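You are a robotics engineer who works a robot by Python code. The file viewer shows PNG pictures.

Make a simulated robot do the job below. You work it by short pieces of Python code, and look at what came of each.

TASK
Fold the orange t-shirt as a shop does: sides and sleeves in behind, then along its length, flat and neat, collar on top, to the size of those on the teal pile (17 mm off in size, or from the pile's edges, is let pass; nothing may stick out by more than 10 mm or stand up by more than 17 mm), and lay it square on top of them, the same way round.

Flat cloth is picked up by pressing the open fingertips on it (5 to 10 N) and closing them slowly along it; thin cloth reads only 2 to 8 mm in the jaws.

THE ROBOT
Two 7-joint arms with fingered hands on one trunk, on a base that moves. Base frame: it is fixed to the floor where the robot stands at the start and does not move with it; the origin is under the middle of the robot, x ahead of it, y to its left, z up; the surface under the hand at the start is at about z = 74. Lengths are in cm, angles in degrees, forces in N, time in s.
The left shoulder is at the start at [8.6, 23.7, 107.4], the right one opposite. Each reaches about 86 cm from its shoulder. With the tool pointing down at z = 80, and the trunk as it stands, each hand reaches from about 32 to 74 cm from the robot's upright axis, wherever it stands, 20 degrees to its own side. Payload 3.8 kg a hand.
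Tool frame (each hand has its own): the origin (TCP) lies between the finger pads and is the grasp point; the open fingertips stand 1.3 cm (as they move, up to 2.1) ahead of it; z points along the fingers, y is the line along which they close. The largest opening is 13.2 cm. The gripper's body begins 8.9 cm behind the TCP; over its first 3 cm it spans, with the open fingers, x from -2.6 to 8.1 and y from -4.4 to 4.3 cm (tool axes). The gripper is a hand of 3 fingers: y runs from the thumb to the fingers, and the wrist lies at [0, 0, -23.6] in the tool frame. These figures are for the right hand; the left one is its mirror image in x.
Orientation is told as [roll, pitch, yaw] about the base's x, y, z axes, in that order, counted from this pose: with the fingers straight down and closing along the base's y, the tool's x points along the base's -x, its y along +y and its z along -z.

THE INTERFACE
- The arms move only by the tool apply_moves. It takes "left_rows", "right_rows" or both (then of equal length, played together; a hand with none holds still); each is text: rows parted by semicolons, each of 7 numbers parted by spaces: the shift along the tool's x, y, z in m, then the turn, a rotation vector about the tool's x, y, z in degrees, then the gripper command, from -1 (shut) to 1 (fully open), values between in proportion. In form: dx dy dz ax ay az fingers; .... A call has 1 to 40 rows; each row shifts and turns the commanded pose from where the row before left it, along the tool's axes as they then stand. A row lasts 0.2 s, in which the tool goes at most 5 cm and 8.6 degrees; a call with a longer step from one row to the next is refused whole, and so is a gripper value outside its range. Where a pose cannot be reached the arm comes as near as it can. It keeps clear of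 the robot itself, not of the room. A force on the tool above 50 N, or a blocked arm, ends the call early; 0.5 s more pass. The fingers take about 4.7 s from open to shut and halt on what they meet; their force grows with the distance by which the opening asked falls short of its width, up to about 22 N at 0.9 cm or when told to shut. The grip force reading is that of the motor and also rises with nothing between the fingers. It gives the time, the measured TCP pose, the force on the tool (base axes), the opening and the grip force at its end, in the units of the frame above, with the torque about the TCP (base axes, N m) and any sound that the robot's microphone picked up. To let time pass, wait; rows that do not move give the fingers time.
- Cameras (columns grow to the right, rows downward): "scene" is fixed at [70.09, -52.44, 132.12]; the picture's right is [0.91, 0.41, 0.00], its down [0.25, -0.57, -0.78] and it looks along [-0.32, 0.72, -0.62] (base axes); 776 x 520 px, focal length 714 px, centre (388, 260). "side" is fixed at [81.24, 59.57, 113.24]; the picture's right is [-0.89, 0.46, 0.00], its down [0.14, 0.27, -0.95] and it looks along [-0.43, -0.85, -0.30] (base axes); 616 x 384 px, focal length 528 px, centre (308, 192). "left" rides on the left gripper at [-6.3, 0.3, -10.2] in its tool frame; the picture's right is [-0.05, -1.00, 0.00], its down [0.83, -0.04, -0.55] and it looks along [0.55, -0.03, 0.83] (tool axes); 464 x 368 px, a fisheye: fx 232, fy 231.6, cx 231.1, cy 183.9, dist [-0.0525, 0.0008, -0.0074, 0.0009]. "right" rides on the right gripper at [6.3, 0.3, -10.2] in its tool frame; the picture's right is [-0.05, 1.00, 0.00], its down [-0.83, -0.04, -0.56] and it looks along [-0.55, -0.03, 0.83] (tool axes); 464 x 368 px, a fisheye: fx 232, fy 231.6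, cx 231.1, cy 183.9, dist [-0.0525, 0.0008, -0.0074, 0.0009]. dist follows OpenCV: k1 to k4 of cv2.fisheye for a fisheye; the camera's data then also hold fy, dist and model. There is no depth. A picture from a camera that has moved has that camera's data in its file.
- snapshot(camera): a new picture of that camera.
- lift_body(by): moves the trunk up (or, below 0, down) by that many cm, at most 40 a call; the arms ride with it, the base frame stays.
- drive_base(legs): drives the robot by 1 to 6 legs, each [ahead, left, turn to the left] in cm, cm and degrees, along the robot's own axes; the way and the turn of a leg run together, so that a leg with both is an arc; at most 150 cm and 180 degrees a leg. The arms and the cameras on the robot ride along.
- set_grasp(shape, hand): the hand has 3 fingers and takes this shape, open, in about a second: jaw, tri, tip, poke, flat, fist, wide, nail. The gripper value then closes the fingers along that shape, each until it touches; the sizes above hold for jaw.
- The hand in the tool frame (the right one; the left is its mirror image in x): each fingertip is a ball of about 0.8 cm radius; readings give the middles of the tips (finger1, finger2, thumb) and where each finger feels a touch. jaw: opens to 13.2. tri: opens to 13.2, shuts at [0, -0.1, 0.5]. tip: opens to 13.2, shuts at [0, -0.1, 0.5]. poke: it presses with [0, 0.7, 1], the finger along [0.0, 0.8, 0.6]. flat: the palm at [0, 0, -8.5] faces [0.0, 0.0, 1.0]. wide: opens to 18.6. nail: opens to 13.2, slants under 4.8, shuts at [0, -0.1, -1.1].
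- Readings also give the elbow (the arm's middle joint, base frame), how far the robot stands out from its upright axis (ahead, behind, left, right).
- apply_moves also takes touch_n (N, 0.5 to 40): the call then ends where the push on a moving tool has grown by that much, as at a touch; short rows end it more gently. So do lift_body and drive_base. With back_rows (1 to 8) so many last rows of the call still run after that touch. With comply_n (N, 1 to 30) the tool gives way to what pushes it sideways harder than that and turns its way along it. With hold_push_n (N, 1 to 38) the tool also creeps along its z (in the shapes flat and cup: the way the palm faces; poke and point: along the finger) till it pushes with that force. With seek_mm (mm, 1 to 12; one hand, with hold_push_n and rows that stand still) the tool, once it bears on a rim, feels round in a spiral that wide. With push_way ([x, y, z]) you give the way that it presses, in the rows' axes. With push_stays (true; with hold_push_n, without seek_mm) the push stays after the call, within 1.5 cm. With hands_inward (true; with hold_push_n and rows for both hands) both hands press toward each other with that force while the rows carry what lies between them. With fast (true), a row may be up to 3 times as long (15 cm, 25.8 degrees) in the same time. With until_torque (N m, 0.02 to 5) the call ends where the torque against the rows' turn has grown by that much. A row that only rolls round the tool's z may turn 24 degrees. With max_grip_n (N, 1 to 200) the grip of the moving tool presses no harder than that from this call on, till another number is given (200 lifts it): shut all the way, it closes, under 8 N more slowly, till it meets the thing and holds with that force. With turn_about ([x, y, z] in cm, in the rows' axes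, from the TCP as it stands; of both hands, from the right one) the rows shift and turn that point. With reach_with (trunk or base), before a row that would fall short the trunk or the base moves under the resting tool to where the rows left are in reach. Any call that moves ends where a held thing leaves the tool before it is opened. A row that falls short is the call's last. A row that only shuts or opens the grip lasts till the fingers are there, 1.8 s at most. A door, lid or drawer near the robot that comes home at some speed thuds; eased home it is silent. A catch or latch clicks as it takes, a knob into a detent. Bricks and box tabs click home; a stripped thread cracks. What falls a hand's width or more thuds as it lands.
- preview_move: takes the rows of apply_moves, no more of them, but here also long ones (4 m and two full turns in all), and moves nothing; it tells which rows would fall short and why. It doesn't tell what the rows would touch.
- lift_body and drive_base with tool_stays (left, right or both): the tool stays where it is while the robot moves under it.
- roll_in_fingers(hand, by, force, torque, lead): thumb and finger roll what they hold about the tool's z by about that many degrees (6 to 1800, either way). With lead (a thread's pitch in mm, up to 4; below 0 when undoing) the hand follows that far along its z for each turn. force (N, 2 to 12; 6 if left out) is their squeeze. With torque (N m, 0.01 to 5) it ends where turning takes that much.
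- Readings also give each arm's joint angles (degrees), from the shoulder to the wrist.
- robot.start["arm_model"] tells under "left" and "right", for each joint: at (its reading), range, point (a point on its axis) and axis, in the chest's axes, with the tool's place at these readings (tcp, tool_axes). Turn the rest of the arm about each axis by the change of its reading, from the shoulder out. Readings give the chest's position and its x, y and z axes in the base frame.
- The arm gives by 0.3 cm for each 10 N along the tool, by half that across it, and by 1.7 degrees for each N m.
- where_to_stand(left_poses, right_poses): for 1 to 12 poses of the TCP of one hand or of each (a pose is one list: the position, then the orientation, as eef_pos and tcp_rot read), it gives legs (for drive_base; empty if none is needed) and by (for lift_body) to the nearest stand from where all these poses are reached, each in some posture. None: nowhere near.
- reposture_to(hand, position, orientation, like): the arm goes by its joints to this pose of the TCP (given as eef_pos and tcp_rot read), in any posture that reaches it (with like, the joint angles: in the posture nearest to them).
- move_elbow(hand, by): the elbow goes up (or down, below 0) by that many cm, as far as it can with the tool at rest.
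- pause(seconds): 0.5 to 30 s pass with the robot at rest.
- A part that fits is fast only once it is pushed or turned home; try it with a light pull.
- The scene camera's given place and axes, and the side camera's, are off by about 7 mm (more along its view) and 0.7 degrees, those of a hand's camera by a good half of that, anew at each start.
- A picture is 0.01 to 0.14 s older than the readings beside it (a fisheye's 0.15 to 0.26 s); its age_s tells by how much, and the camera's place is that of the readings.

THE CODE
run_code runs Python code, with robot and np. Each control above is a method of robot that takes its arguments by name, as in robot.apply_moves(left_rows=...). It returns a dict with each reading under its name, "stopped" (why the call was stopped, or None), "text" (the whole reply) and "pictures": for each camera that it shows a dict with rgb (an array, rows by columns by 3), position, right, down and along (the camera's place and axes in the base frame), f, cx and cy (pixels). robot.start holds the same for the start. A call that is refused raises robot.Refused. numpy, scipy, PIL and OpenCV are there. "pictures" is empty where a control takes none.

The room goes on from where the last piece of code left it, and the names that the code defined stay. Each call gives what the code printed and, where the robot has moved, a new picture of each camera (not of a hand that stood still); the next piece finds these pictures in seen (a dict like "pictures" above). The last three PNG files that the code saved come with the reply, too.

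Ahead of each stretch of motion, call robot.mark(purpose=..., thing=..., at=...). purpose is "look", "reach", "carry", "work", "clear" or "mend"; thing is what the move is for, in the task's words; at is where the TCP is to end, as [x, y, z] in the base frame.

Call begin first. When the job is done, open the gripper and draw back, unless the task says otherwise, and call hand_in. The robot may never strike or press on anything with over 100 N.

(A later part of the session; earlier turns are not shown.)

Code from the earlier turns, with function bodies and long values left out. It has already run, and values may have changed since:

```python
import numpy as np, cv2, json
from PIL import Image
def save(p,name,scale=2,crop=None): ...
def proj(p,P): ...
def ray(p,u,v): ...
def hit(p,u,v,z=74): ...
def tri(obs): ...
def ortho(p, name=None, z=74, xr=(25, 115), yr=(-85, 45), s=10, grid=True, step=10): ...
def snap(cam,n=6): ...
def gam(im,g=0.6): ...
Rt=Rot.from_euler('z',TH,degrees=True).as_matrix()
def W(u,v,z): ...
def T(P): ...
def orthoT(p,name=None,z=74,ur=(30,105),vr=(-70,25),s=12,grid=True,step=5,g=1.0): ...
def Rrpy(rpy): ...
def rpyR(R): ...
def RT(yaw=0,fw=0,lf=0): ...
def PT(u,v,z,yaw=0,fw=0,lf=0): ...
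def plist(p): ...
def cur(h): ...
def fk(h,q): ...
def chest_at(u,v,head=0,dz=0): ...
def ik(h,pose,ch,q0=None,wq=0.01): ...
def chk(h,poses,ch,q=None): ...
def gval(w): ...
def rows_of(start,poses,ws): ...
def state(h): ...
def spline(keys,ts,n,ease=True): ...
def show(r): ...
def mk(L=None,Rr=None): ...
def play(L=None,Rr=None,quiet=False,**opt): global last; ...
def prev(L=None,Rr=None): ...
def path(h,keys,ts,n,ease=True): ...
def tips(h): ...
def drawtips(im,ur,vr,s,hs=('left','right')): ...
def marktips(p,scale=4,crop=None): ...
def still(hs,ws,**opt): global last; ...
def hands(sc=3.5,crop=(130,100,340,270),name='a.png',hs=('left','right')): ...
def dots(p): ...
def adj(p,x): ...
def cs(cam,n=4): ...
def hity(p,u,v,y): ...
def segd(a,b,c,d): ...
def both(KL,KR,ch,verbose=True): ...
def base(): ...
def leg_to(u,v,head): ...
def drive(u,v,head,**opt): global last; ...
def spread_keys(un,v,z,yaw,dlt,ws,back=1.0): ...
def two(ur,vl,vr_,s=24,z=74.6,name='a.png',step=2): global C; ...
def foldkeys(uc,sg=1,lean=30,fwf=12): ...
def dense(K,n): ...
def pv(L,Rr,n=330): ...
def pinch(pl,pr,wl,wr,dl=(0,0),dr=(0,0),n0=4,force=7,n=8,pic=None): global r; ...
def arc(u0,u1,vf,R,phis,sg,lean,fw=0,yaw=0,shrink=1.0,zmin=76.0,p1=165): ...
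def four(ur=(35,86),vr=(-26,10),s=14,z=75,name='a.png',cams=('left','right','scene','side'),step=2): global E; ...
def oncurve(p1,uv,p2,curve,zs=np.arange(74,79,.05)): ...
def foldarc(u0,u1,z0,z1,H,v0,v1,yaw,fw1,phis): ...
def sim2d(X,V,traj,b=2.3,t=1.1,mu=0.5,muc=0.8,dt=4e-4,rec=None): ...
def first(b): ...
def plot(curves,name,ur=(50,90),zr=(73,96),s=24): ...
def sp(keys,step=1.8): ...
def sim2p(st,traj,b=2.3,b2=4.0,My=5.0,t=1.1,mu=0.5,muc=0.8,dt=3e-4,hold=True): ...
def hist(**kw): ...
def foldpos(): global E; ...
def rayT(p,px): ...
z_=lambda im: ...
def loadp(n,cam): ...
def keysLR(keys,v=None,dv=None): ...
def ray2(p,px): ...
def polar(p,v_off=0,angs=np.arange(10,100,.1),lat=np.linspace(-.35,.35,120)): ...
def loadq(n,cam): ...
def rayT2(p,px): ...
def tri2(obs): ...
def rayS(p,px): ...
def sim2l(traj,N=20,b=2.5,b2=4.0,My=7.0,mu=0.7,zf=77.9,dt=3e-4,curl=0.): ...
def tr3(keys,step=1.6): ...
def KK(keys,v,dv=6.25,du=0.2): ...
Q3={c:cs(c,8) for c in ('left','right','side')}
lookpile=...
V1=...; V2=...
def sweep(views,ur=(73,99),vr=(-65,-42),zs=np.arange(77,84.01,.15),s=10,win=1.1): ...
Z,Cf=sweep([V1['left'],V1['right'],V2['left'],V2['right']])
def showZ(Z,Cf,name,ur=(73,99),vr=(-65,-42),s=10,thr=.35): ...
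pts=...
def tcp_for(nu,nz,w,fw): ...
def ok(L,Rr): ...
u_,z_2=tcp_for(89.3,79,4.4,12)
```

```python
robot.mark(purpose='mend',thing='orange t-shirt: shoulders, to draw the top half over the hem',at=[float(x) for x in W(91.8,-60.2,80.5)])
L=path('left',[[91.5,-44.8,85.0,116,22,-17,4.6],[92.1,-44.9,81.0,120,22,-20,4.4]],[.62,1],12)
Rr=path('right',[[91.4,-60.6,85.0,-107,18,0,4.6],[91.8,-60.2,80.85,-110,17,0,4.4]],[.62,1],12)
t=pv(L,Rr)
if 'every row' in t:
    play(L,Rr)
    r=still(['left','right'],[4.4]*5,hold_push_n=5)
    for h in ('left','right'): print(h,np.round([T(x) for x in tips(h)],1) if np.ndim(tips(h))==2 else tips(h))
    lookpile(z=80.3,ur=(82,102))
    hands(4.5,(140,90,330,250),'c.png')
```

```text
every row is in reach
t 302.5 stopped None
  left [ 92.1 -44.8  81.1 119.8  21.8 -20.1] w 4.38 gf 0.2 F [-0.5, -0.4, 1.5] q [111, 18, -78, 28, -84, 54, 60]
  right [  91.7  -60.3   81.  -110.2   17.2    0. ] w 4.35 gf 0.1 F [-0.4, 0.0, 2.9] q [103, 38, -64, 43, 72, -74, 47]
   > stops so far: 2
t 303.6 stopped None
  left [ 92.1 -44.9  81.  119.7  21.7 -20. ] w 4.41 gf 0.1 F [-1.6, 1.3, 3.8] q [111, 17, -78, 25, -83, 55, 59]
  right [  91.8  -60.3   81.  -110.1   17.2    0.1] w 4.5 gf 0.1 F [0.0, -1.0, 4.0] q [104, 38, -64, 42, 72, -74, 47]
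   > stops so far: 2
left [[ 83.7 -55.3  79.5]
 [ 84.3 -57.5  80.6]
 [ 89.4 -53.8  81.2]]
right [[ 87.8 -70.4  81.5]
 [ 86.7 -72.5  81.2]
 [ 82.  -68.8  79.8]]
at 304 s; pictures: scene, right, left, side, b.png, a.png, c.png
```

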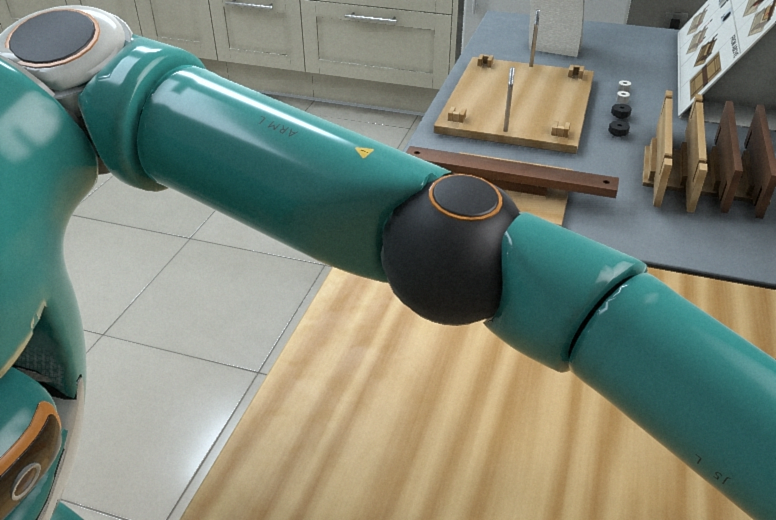

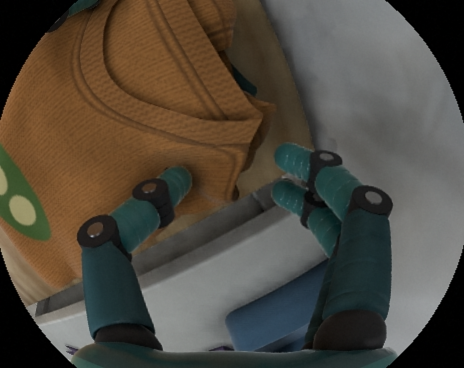

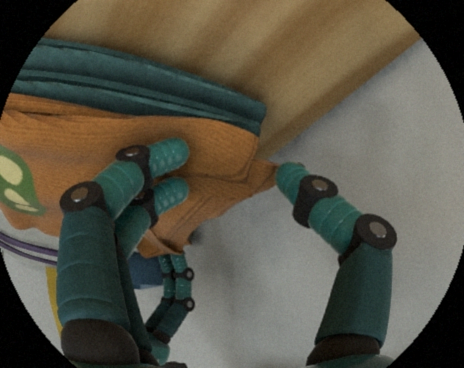

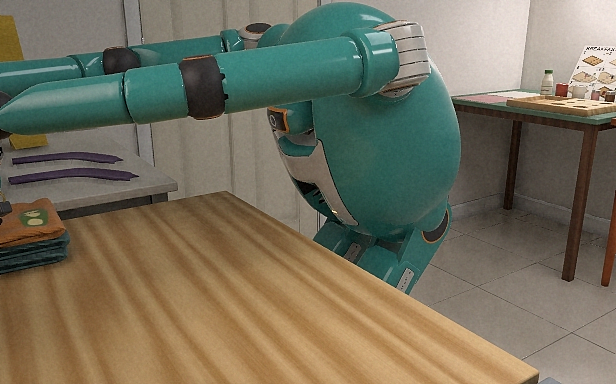

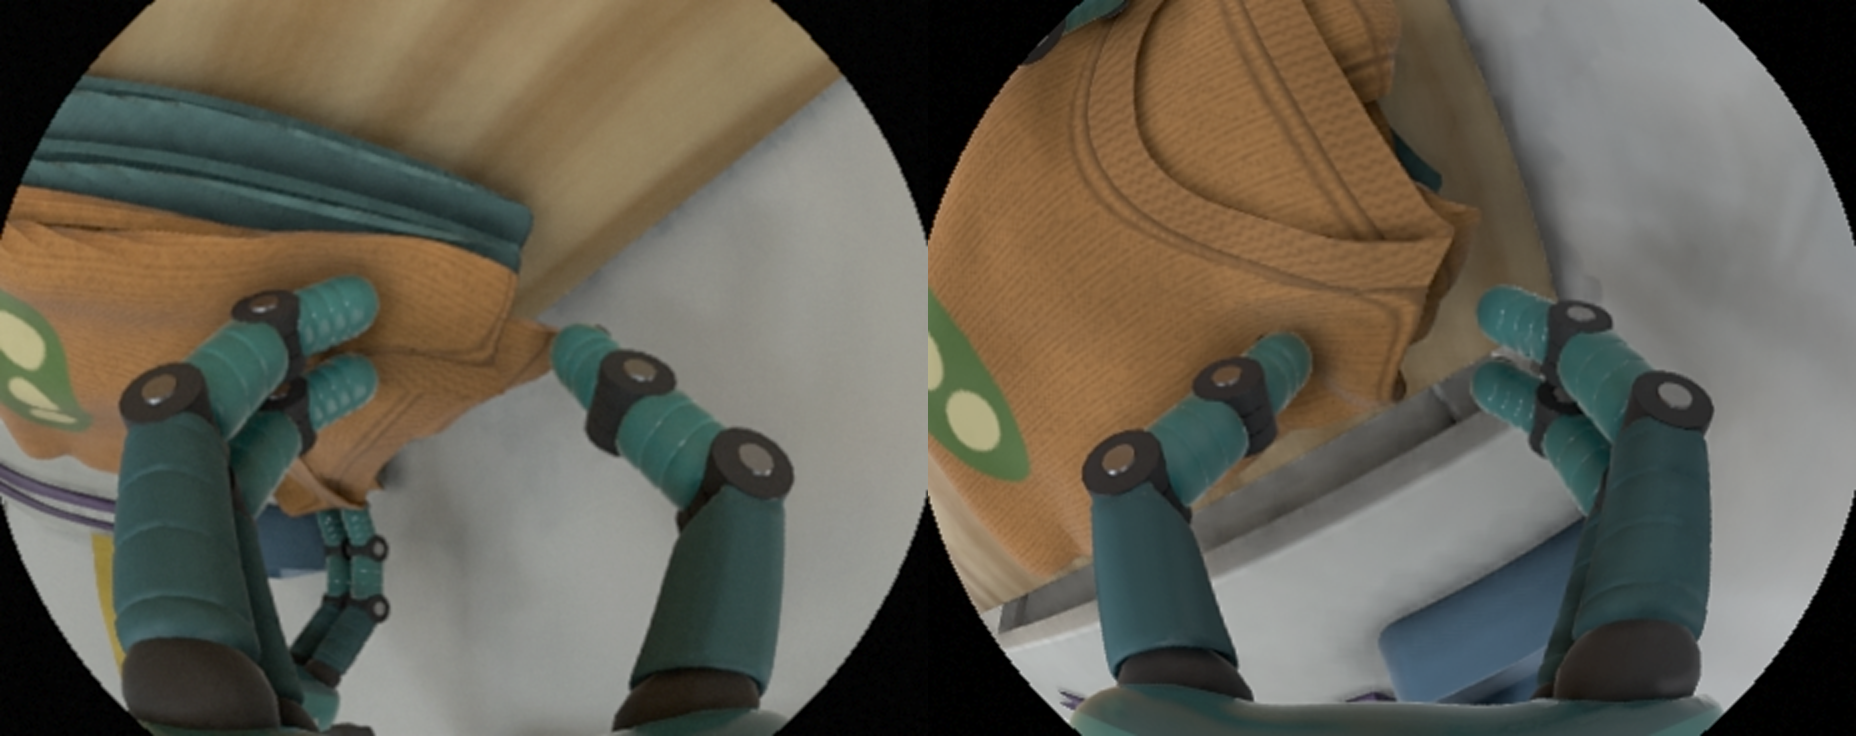

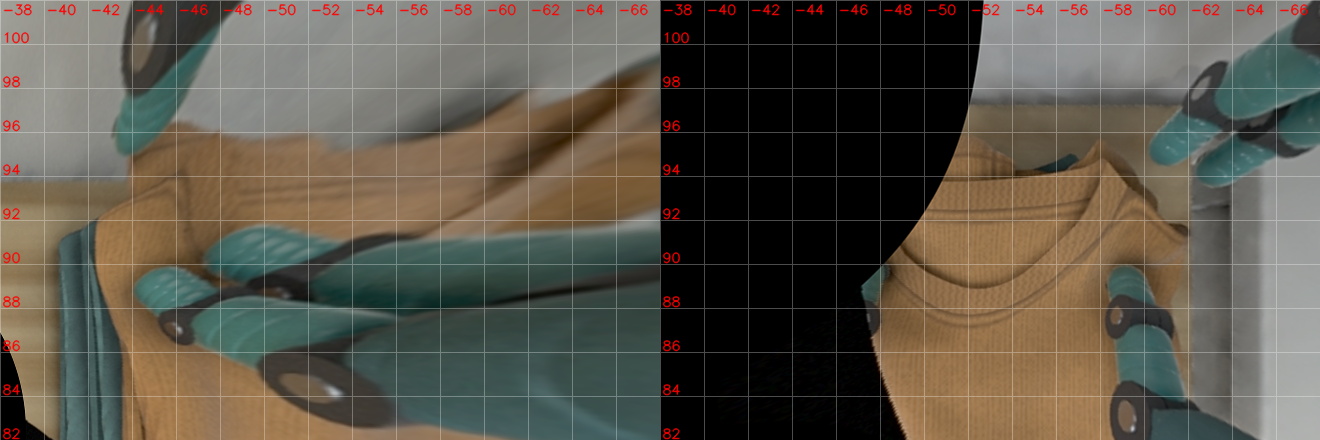

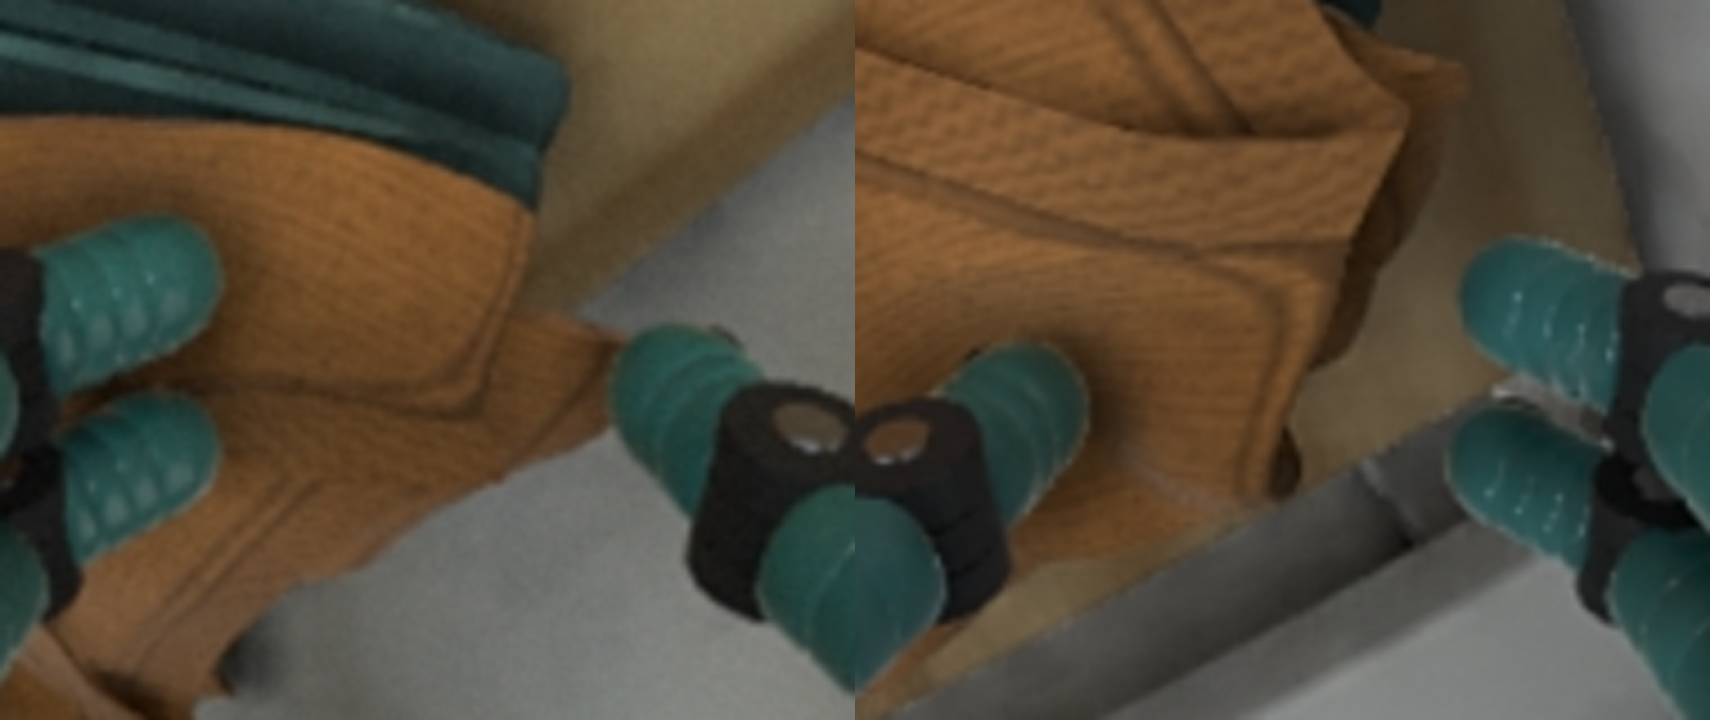

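```python
for nm,c,px,us in (('L corner','left',(257.4,137.4),(92.6,93,93.4)),('L collar base','left',(247.4,179.6),(93.3,93.7,94.1)),('L mid edge','left',(253,160),(93,93.4,93.8)),('hem L','left',(276,164),(97,97.6)),
                 ('R corner','right',(236.3,196.3),(91.5,92,92.6)),('R collar base','right',(249.6,143),(93,93.5,94)),('R tip','right',(262.3,115.1),(94,94.5,95))):
    o,d=rayT2(Q4[c],px); print(nm,[np.round(o+d*(u-o[0])/d[0],1).tolist() for u in us])
for h in ('left','right'): print(h,np.round(tips(h),1).tolist())
print(tri2([(Q4['left'],(184,254)),(Q4['right'],(262.3,115.1))]))
save({'rgb':gam(Q4['left']['rgb'],.7)},'a.png',7,(110,100,310,290))
```

```text
L corner [[92.6, -43.0, 79.8], [93.0, -43.3, 79.3], [93.4, -43.7, 78.9]]
L collar base [[93.3, -45.0, 81.0], [93.7, -45.5, 80.7], [94.1, -45.9, 80.4]]
L mid edge [[93.0, -44.0, 80.4], [93.4, -44.4, 80.0], [93.8, -44.8, 79.7]]
hem L [[97.0, -45.7, 78.6], [97.6, -46.2, 78.1]]
R corner [[91.5, -60.6, 82.2], [92.0, -69.6, 68.8], [92.6, -80.5, 52.8]]
R collar base [[93.0, -58.2, 82.7], [93.5, -59.3, 80.4], [94.0, -60.3, 78.0]]
R tip [[94.0, -57.4, 82.6], [94.5, -57.9, 81.1], [95.0, -58.4, 79.5]]
left [[89.3, -45.6, 79.5], [90.2, -47.7, 80.6], [94.9, -43.5, 81.2]]
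right [[95.1, -60.1, 81.5], [94.3, -62.4, 81.2], [89.1, -59.2, 79.8]]
(array([ 94.4, -57.3,  82.5]), [0.37, 0.37])
at 304 s; pictures: a.png
```

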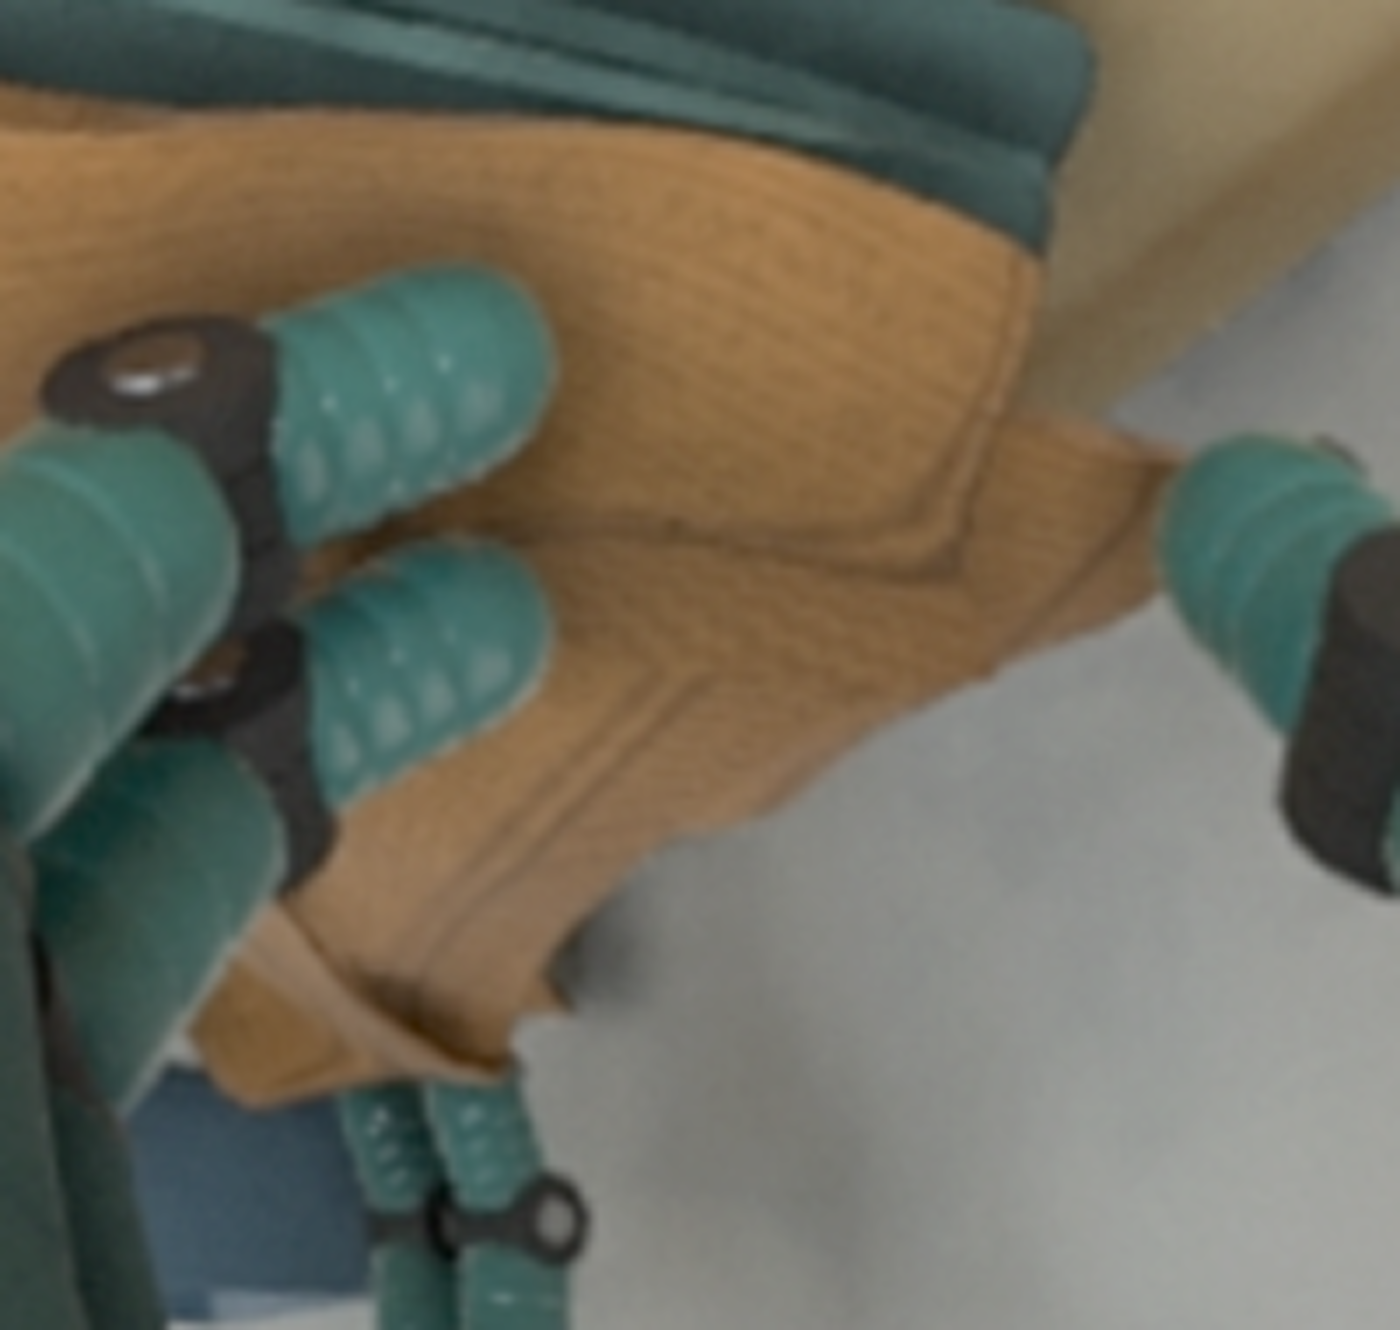

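```python
def anchored(anchor,tl,yaw,fw,lf,w):
    "key row whose tool point tl lies at anchor (table frame)"
    p,R=PT(0,0,0,yaw,fw,lf); off=Rt.T@R@np.array(tl,float)
    return np.array([*(np.array(anchor)-off),yaw,fw,lf,w])
s=state('left'); A=np.array(tips('left')[0]); p_,R_=cur('left'); tl=R_.T@(W(*A)-p_); print(A,tl)
print(anchored(A,tl,*s[3:]),s)
L=np.array([anchored(A+[0,-.3*f,.05],tl,s[3]+(160-s[3])*f,s[4],s[5],4.4) for f in np.array([.08,.25,.42,.58,.75,.92,1])])
t=pv(L,None)
if 'every row' in t:
    play(L,None)
    print(np.round(tips('left'),1).tolist())
    save({'rgb':gam(snap('left',8)['rgb'],.7)},'a.png',5,(110,70,350,290))
```

```text
[ 89.31 -45.63  79.54] [-1.25  2.93  0.48]
[ 92.11 -44.92  80.98 119.72  21.68 -20.01   4.4 ] [ 92.11 -44.92  80.98 119.72  21.68 -20.01   4.4 ]
   every row is in reach
t 305.6 stopped None
  left [ 91.4 -43.4  80.  160.1  22.  -20.2] w 4.38 gf 0.2 F [-0.3, 1.3, 3.4] q [110, 24, -80, 37, -85, 52, 105]
  right [  91.8  -60.3   81.  -110.1   17.3    0. ] w 4.47 gf 0.1 F [0.1, -1.0, 4.8] q [104, 38, -64, 42, 72, -74, 47]
   > stops so far: 2
[[89.5, -46.0, 79.6], [91.5, -46.8, 80.7], [92.8, -40.7, 79.1]]
at 306 s; pictures: scene, left, side, a.png
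```

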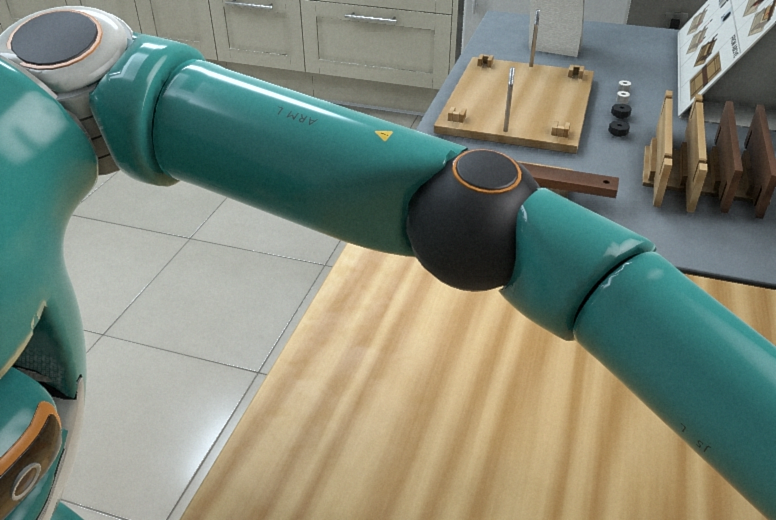

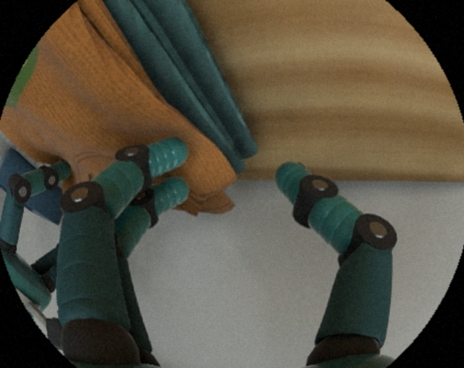

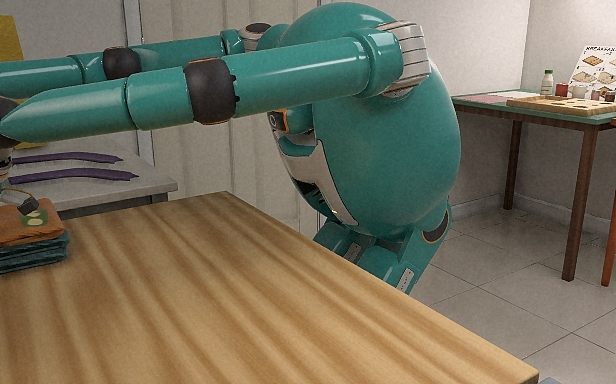

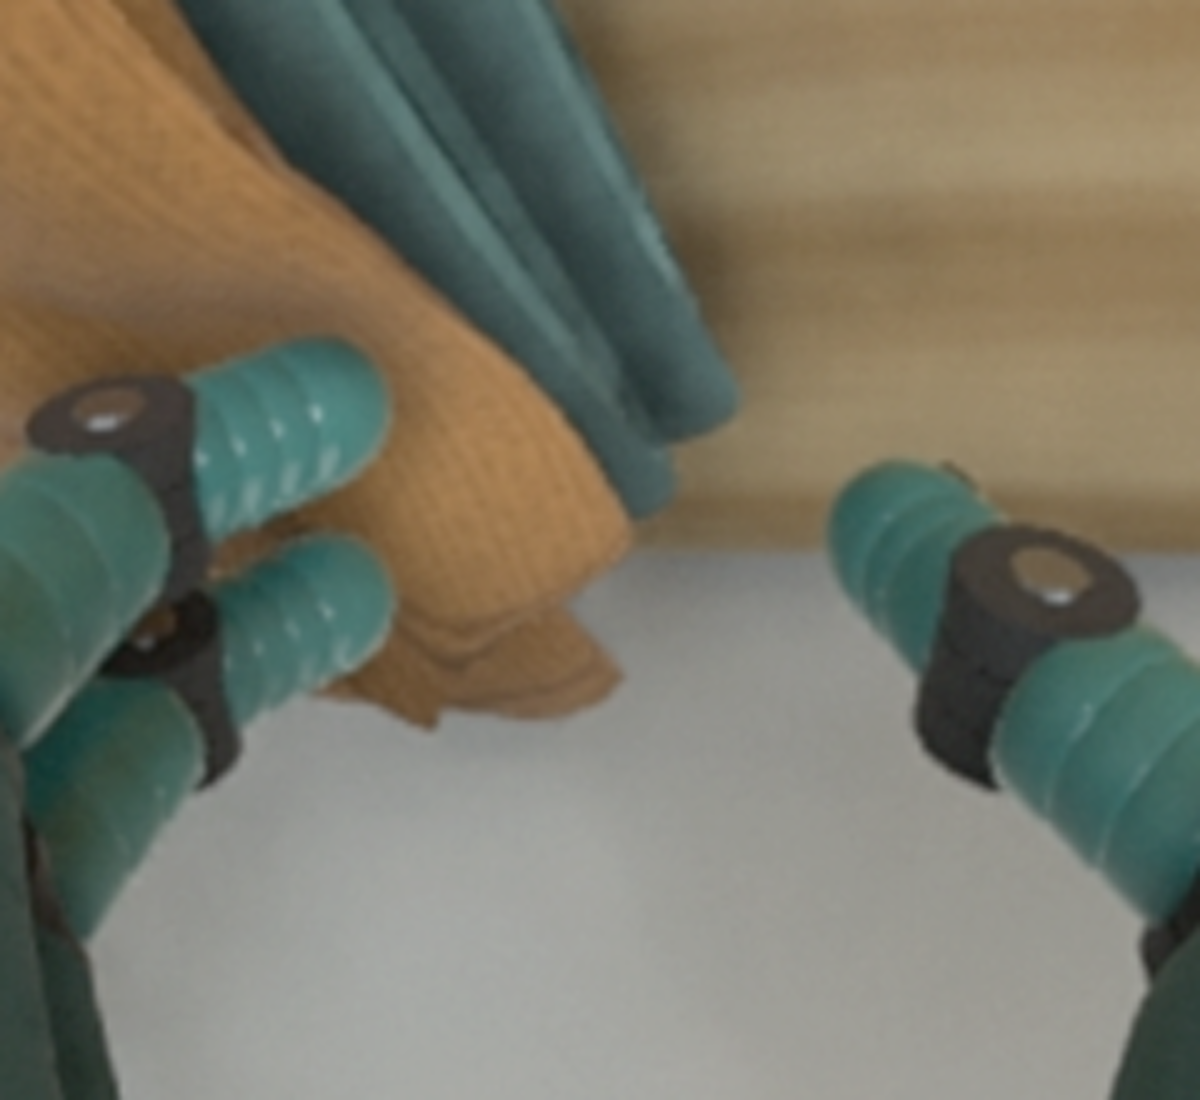

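```python
K={}
for h,i,sg in (('left',0,1),('right',2,-1)):
    s=state(h); A=np.array(tips(h)[i]); p_,R_=cur(h); tl=R_.T@(W(*A)-p_); k=[]
    for w in list(np.linspace(4.4,0,11)[1:])+[0]:
        t2=tl.copy(); t2[1]-=sg*(4.4-max(w,0.6))/2
        k.append(anchored(A,t2,s[3],s[4],s[5],w))
    K[h]=np.array(k)
t=pv(K['left'],K['right'])
if 'every row' in t:
    play(K['left'],K['right'])
    Image.fromarray(np.hstack([cv2.resize(gam(snap(h,6)['rgb'],.7)[80:260,130:330],None,fx=4.5,fy=4.5,interpolation=cv2.INTER_CUBIC) for h in ('left','right')])).save('a.png')
```

```text
every row is in reach
t 308.7 stopped None
  left [ 90.6 -45.4  80.4 159.9  22.  -20.3] w 0.0 gf 15.0 F [-1.7, -1.6, 5.7] q [110, 23, -81, 39, -86, 52, 109]
  right [  90.1  -59.6   80.3 -110.3   17.4   -0. ] w 0.75 gf 21.8 F [0.5, 0.2, 0.6] q [101, 41, -64, 52, 71, -74, 53]
   > stops so far: 2
at 309 s; pictures: scene, right, left, side, a.png
```

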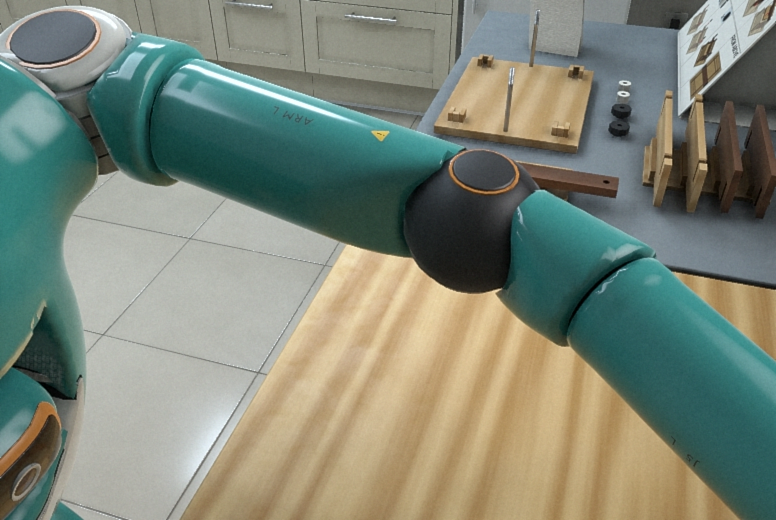

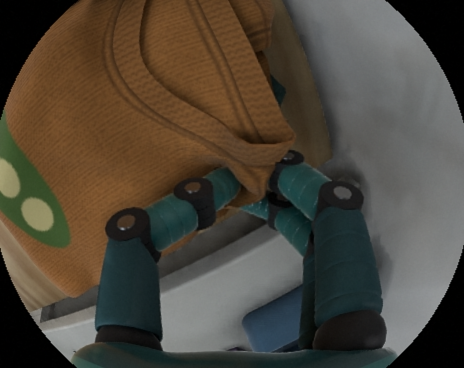

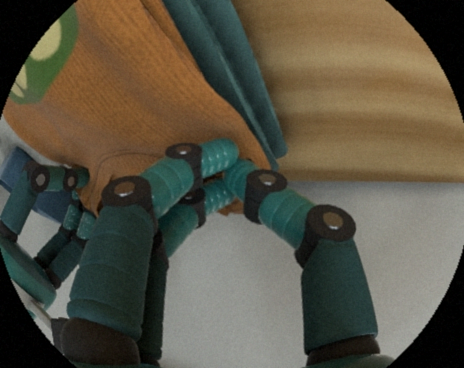

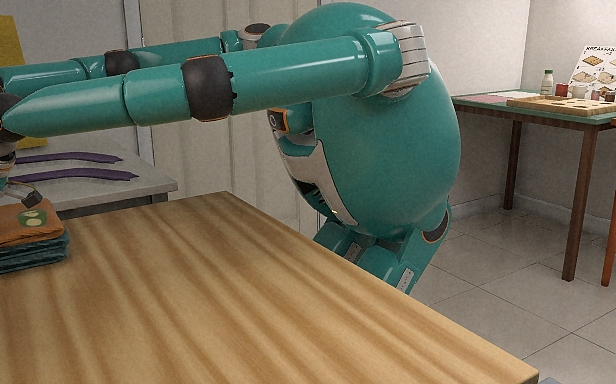

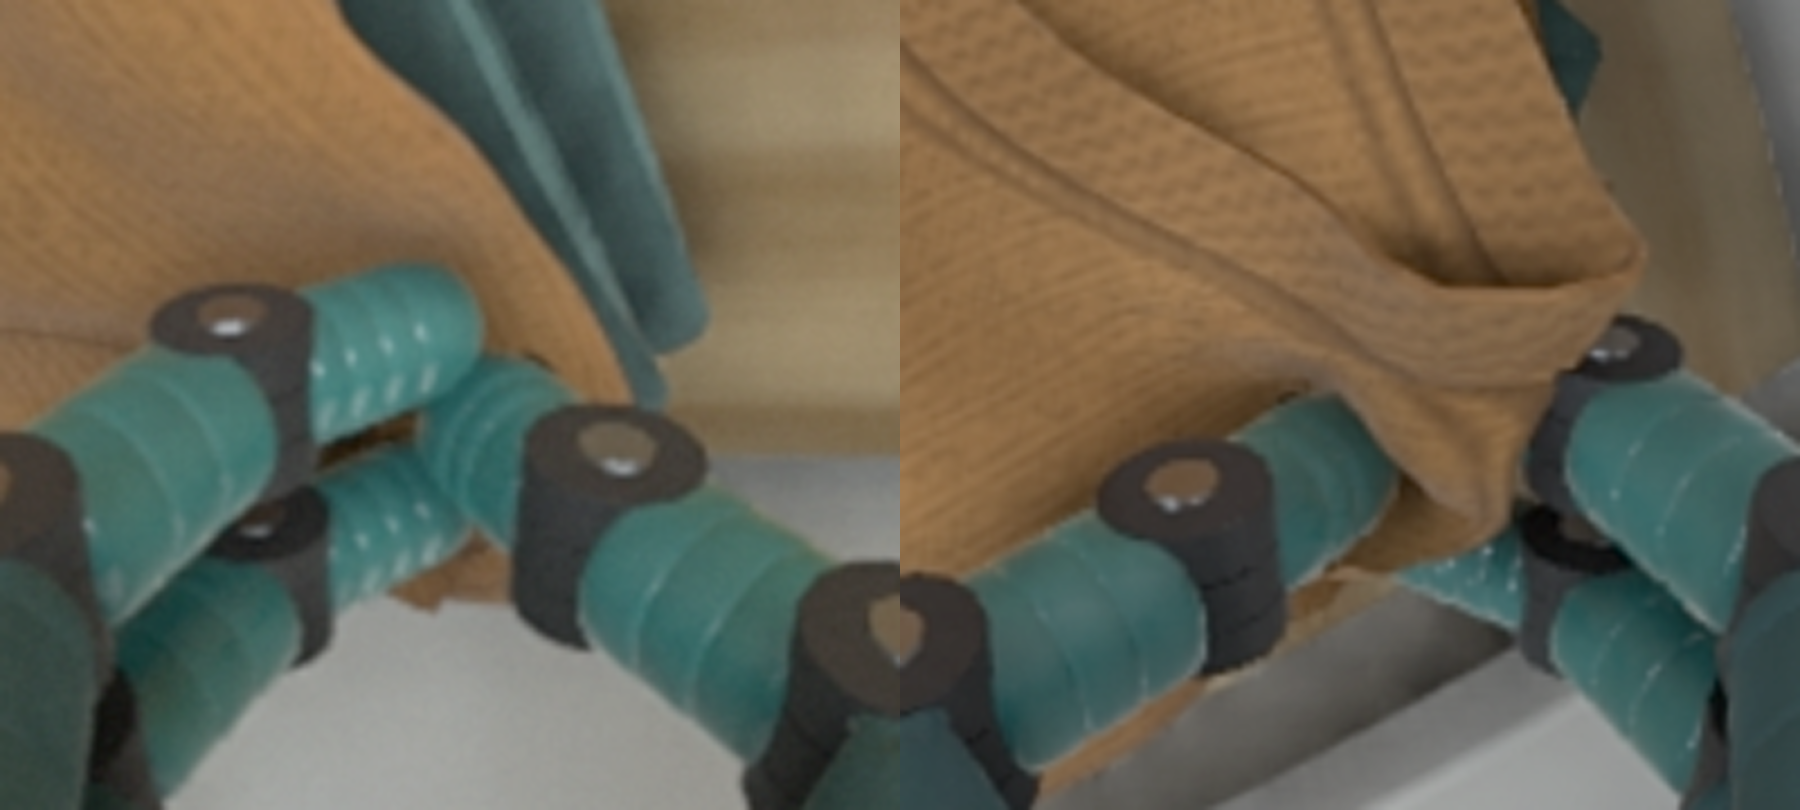

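```python
def thumb_tl(w): return [0,-(max(w,0.5)/2+0.85),0.38]
k1=anchored([91.4,-43.0,80.6],thumb_tl(1.6),163,21,-23,1.6)
k2=anchored([91.3,-40.9,78.7],thumb_tl(4.4),170,18,-32,4.4)
L=path('left',[k1,k2],[.38,1],9)
print(np.round(k2,1))
t=pv(L,None)
if 'every row' in t:
    play(L,None)
    print(np.round(tips('left'),1).tolist())
    U1=snap('left',8); save({'rgb':gam(U1['rgb'],.7)},'a.png',5,(110,70,350,290))
```

```text
[ 90.4 -43.3  80.4 170.   18.  -32.    4.4]
   every row is in reach
t 311.3 stopped None
  left [ 90.6 -43.2  80.1 170.2  18.3 -31.5] w 4.26 gf 0.1 F [-0.4, -0.2, 0.4] q [105, 28, -72, 39, -76, 51, 106]
  right [  90.1  -59.6   80.2 -110.2   17.3   -0. ] w 0.75 gf 22.0 F [0.3, 0.0, 0.7] q [101, 41, -64, 52, 71, -74, 53]
   > stops so far: 2
[[88.9, -45.9, 80.7], [91.1, -46.0, 81.6], [91.5, -40.7, 78.3]]
at 311 s; pictures: scene, left, side, a.png
```

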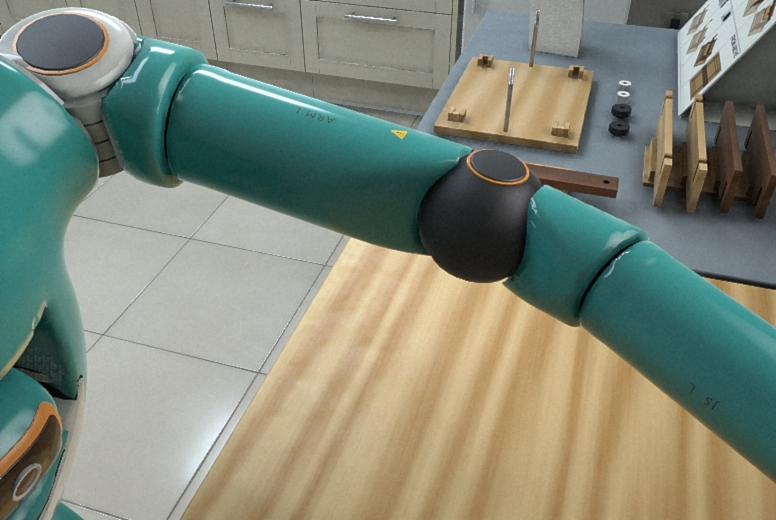

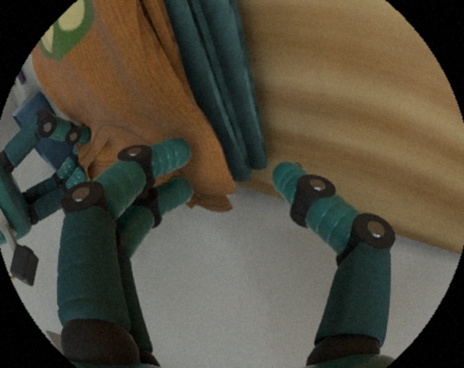

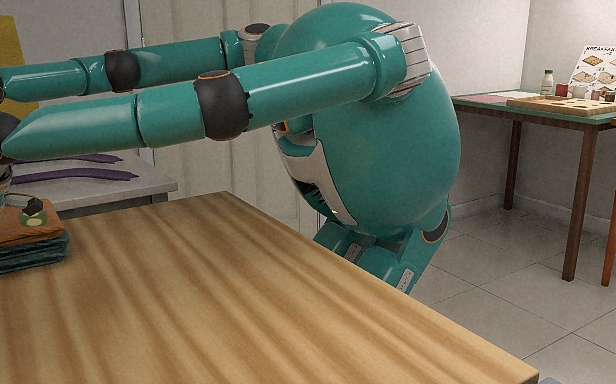

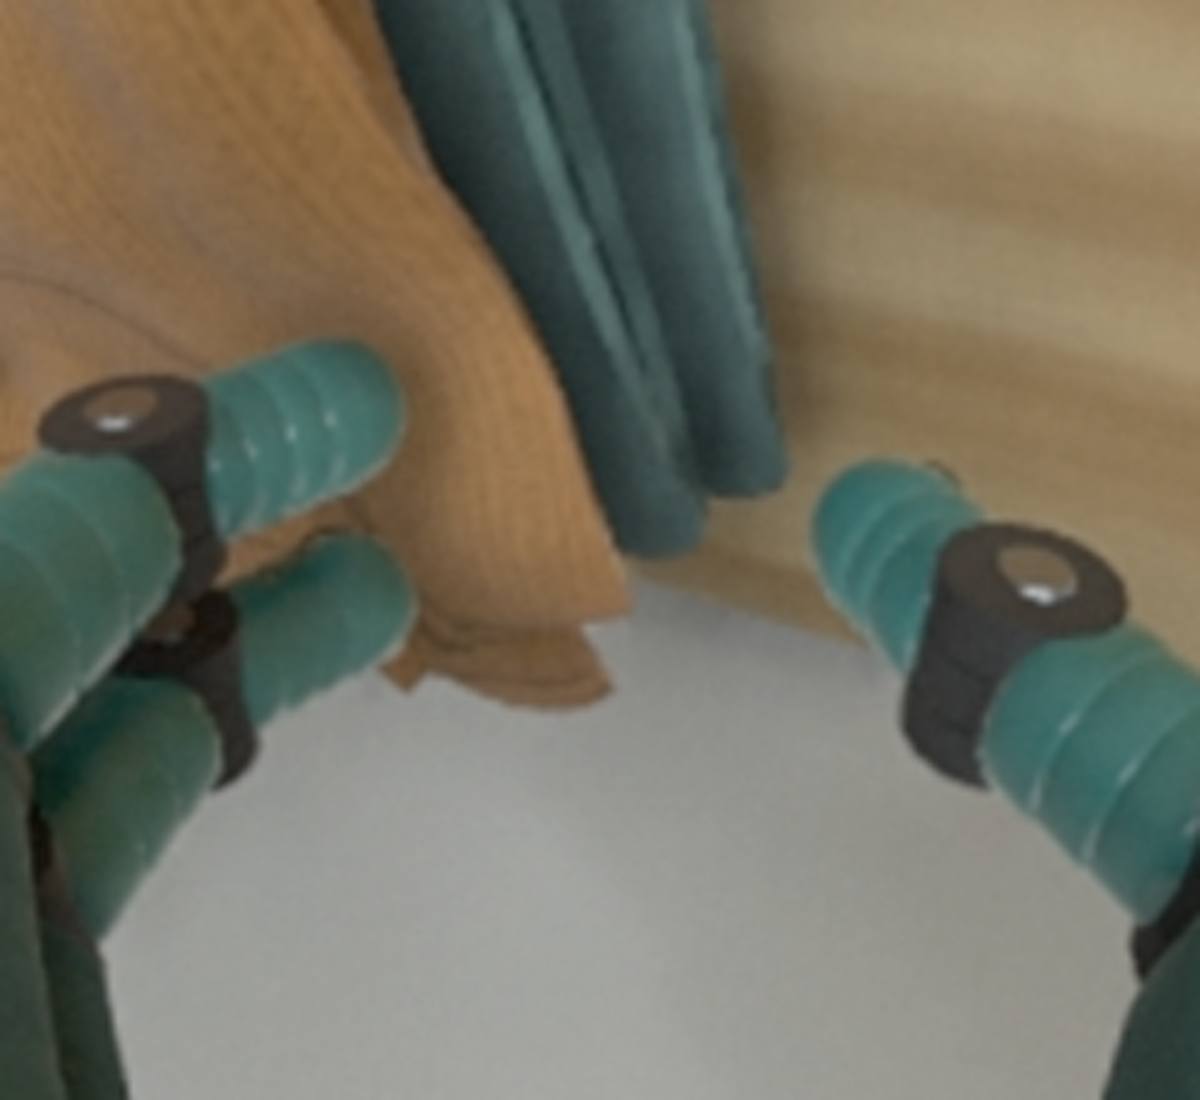

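```python
for nm,px,us in (('corner',(236,191.6),(92.5,93,93.5)),('edge',(222,148),(89,90,91)),('pile corner',(247,179),(93.3,93.8)),('hem corner',(232.5,207.5),(97,97.6))):
    o,d=rayT2(U1,px); print(nm,[np.round(o+d*(u-o[0])/d[0],1).tolist() for u in us])
print(np.round(o,1))
# pile corner from three views
print('pile corner',tri2([(U1,(247,179)),(Q4['left'],(259,121.5)),(V1['left'],(306.5,96))]))
print('corner (pressed/unpressed mix)',tri2([(U1,(236,191.6)),(Q4['left'],(258.6,137.5))]))
print('hem corner',tri2([(U1,(232.5,207.5)),(V2['left'],(271.3,123.9)),(V1['left'],(331.7,111.7))]))
```

```text
corner [[92.5, -43.5, 79.9], [93.0, -43.7, 79.7], [93.5, -44.0, 79.4]]
edge [[89.0, -43.5, 79.9], [90.0, -44.3, 79.0], [91.0, -45.1, 78.2]]
pile corner [[93.3, -43.7, 78.3], [93.8, -43.9, 78.0]]
hem corner [[97.0, -45.3, 78.8], [97.6, -45.6, 78.6]]
[ 81.7 -37.8  86.2]
pile corner (array([ 94.7, -44.3,  77.2]), [0.19, 0.44, 0.27])
corner (pressed/unpressed mix) (array([ 93.2, -43.6,  79.4]), [0.26, 0.26])
hem corner (array([ 98.5, -46. ,  78.2]), [0.09, 0.1, 0.16])
at 311 s; pictures: none, as the robot has not moved
```

```python
k1=anchored([91.2,-43.3,78.6],thumb_tl(3.1),170,18,-32,3.1)
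k2=anchored([91.0,-44.0,79.05],thumb_tl(0.6),170,18,-32,0.0)
L=path('left',[k1,k2],[.45,1],12,ease=False); L=np.vstack([L,L[-1]]); L[:,6]=np.clip(L[:,6],0,None)
t=pv(L,None)
if 'every row' in t:
    play(L,None)
    print(np.round(tips('left'),1).tolist())
    save({'rgb':gam(snap('left',8)['rgb'],.7)},'a.png',5,(110,70,350,290))
```

```text
every row is in reach
t 314.8 stopped None
  left [ 90.5 -44.8  80.  169.9  17.8 -32.1] w 0.69 gf 14.1 F [-1.2, -1.3, 2.1] q [105, 25, -72, 35, -75, 52, 104]
  right [  90.1  -59.6   80.2 -110.2   17.3   -0. ] w 0.75 gf 21.8 F [0.0, 0.3, 0.6] q [101, 41, -64, 52, 71, -74, 53]
   > stops so far: 2
[[89.3, -45.9, 79.6], [91.5, -45.9, 80.5], [90.8, -44.3, 79.4]]
at 315 s; pictures: scene, left, side, a.png
```

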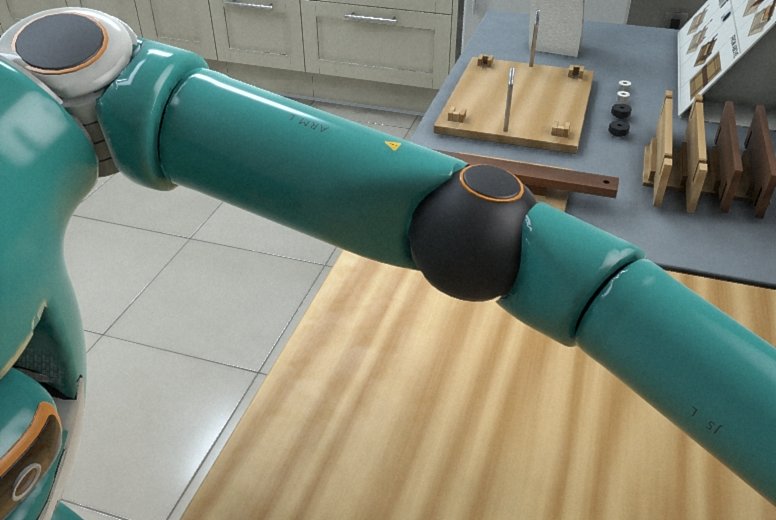

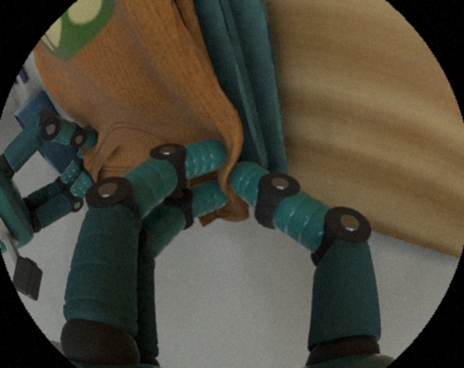

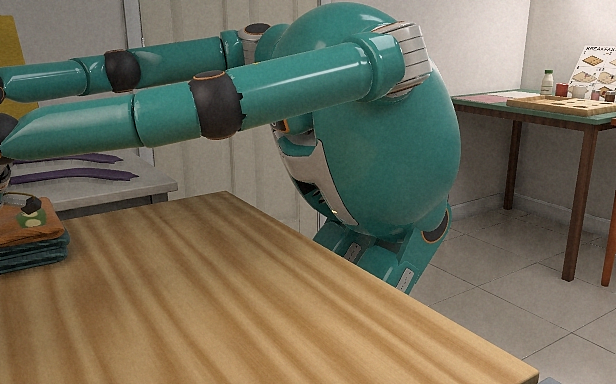

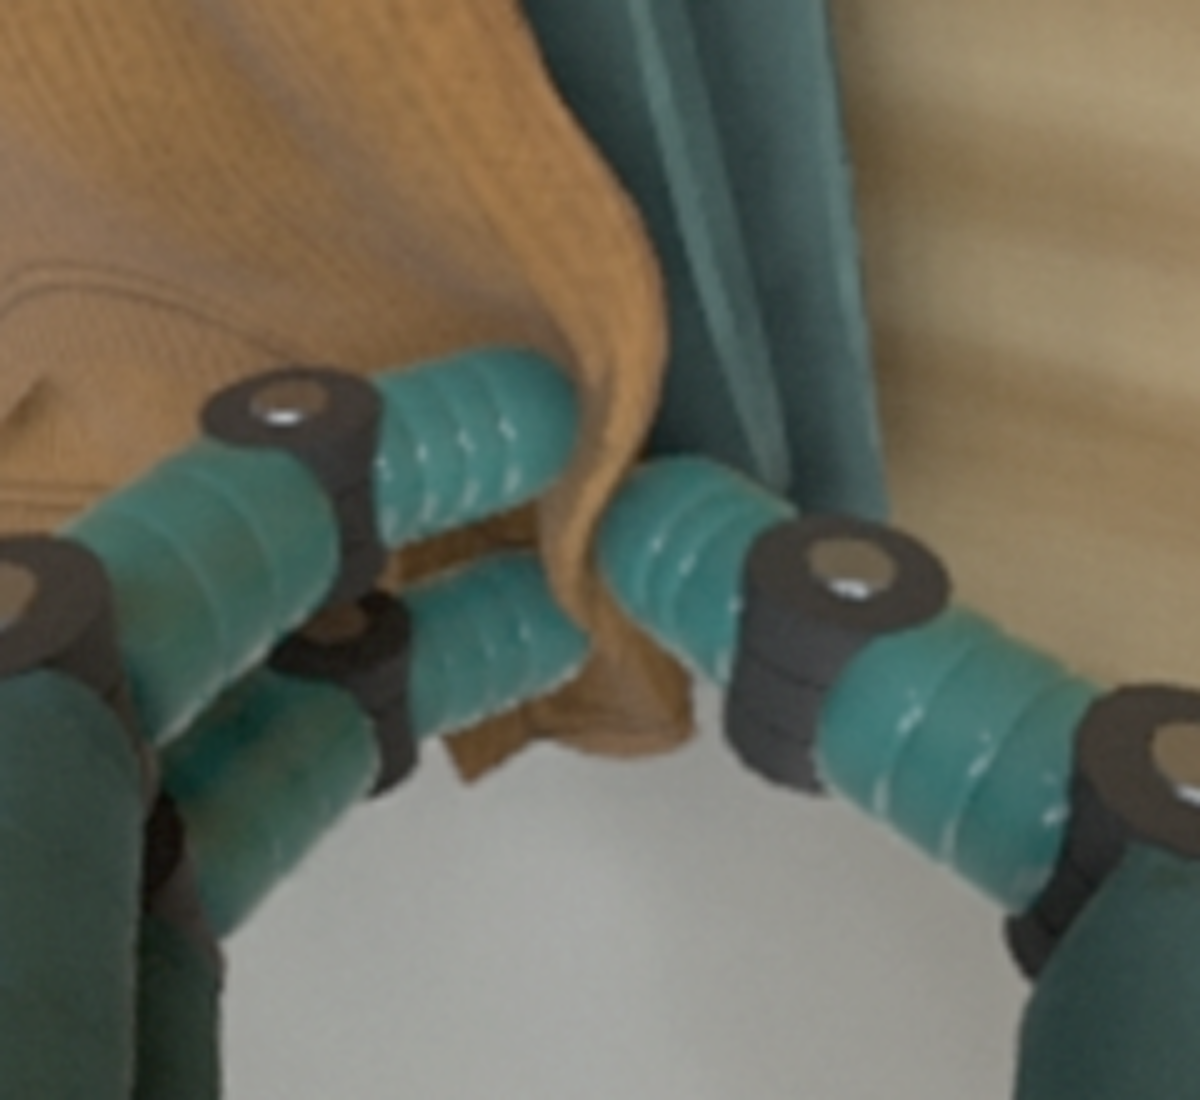

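```python
sl,sr=state('left'),state('right')
L=path('left',[[sl[0]-.4,sl[1],sl[2]+2.5,170,21,-31,0],[sl[0]-1.6,sl[1],sl[2]+5.5,170,27,-30,0]],[.5,1],6)
Rr=path('right',[[sr[0]-.4,sr[1],sr[2]+2.3,-110,17,0,0],[sr[0]-1.5,sr[1],sr[2]+5.3,-108,17,0,0]],[.5,1],6)
t=pv(L,Rr)
if 'every row' in t:
    play(L,Rr); lookpile(z=78.5,ur=(72,104)); save(Q4['side'],'c.png',8,(0,150,130,290))
```

```text
every row is in reach
t 316.5 stopped None
  left [ 89.  -44.7  85.4 170.3  26.9 -30. ] w 0.45 gf 9.8 F [-0.5, -0.7, 0.1] q [110, 38, -80, 63, -90, 43, 130]
  right [  88.6  -59.6   85.5 -107.8   16.9   -0.1] w 0.72 gf 22.3 F [-0.2, 0.5, -0.9] q [104, 45, -62, 59, 72, -81, 54]
   > stops so far: 2
at 317 s; pictures: scene, right, left, side, b.png, a.png, c.png
```

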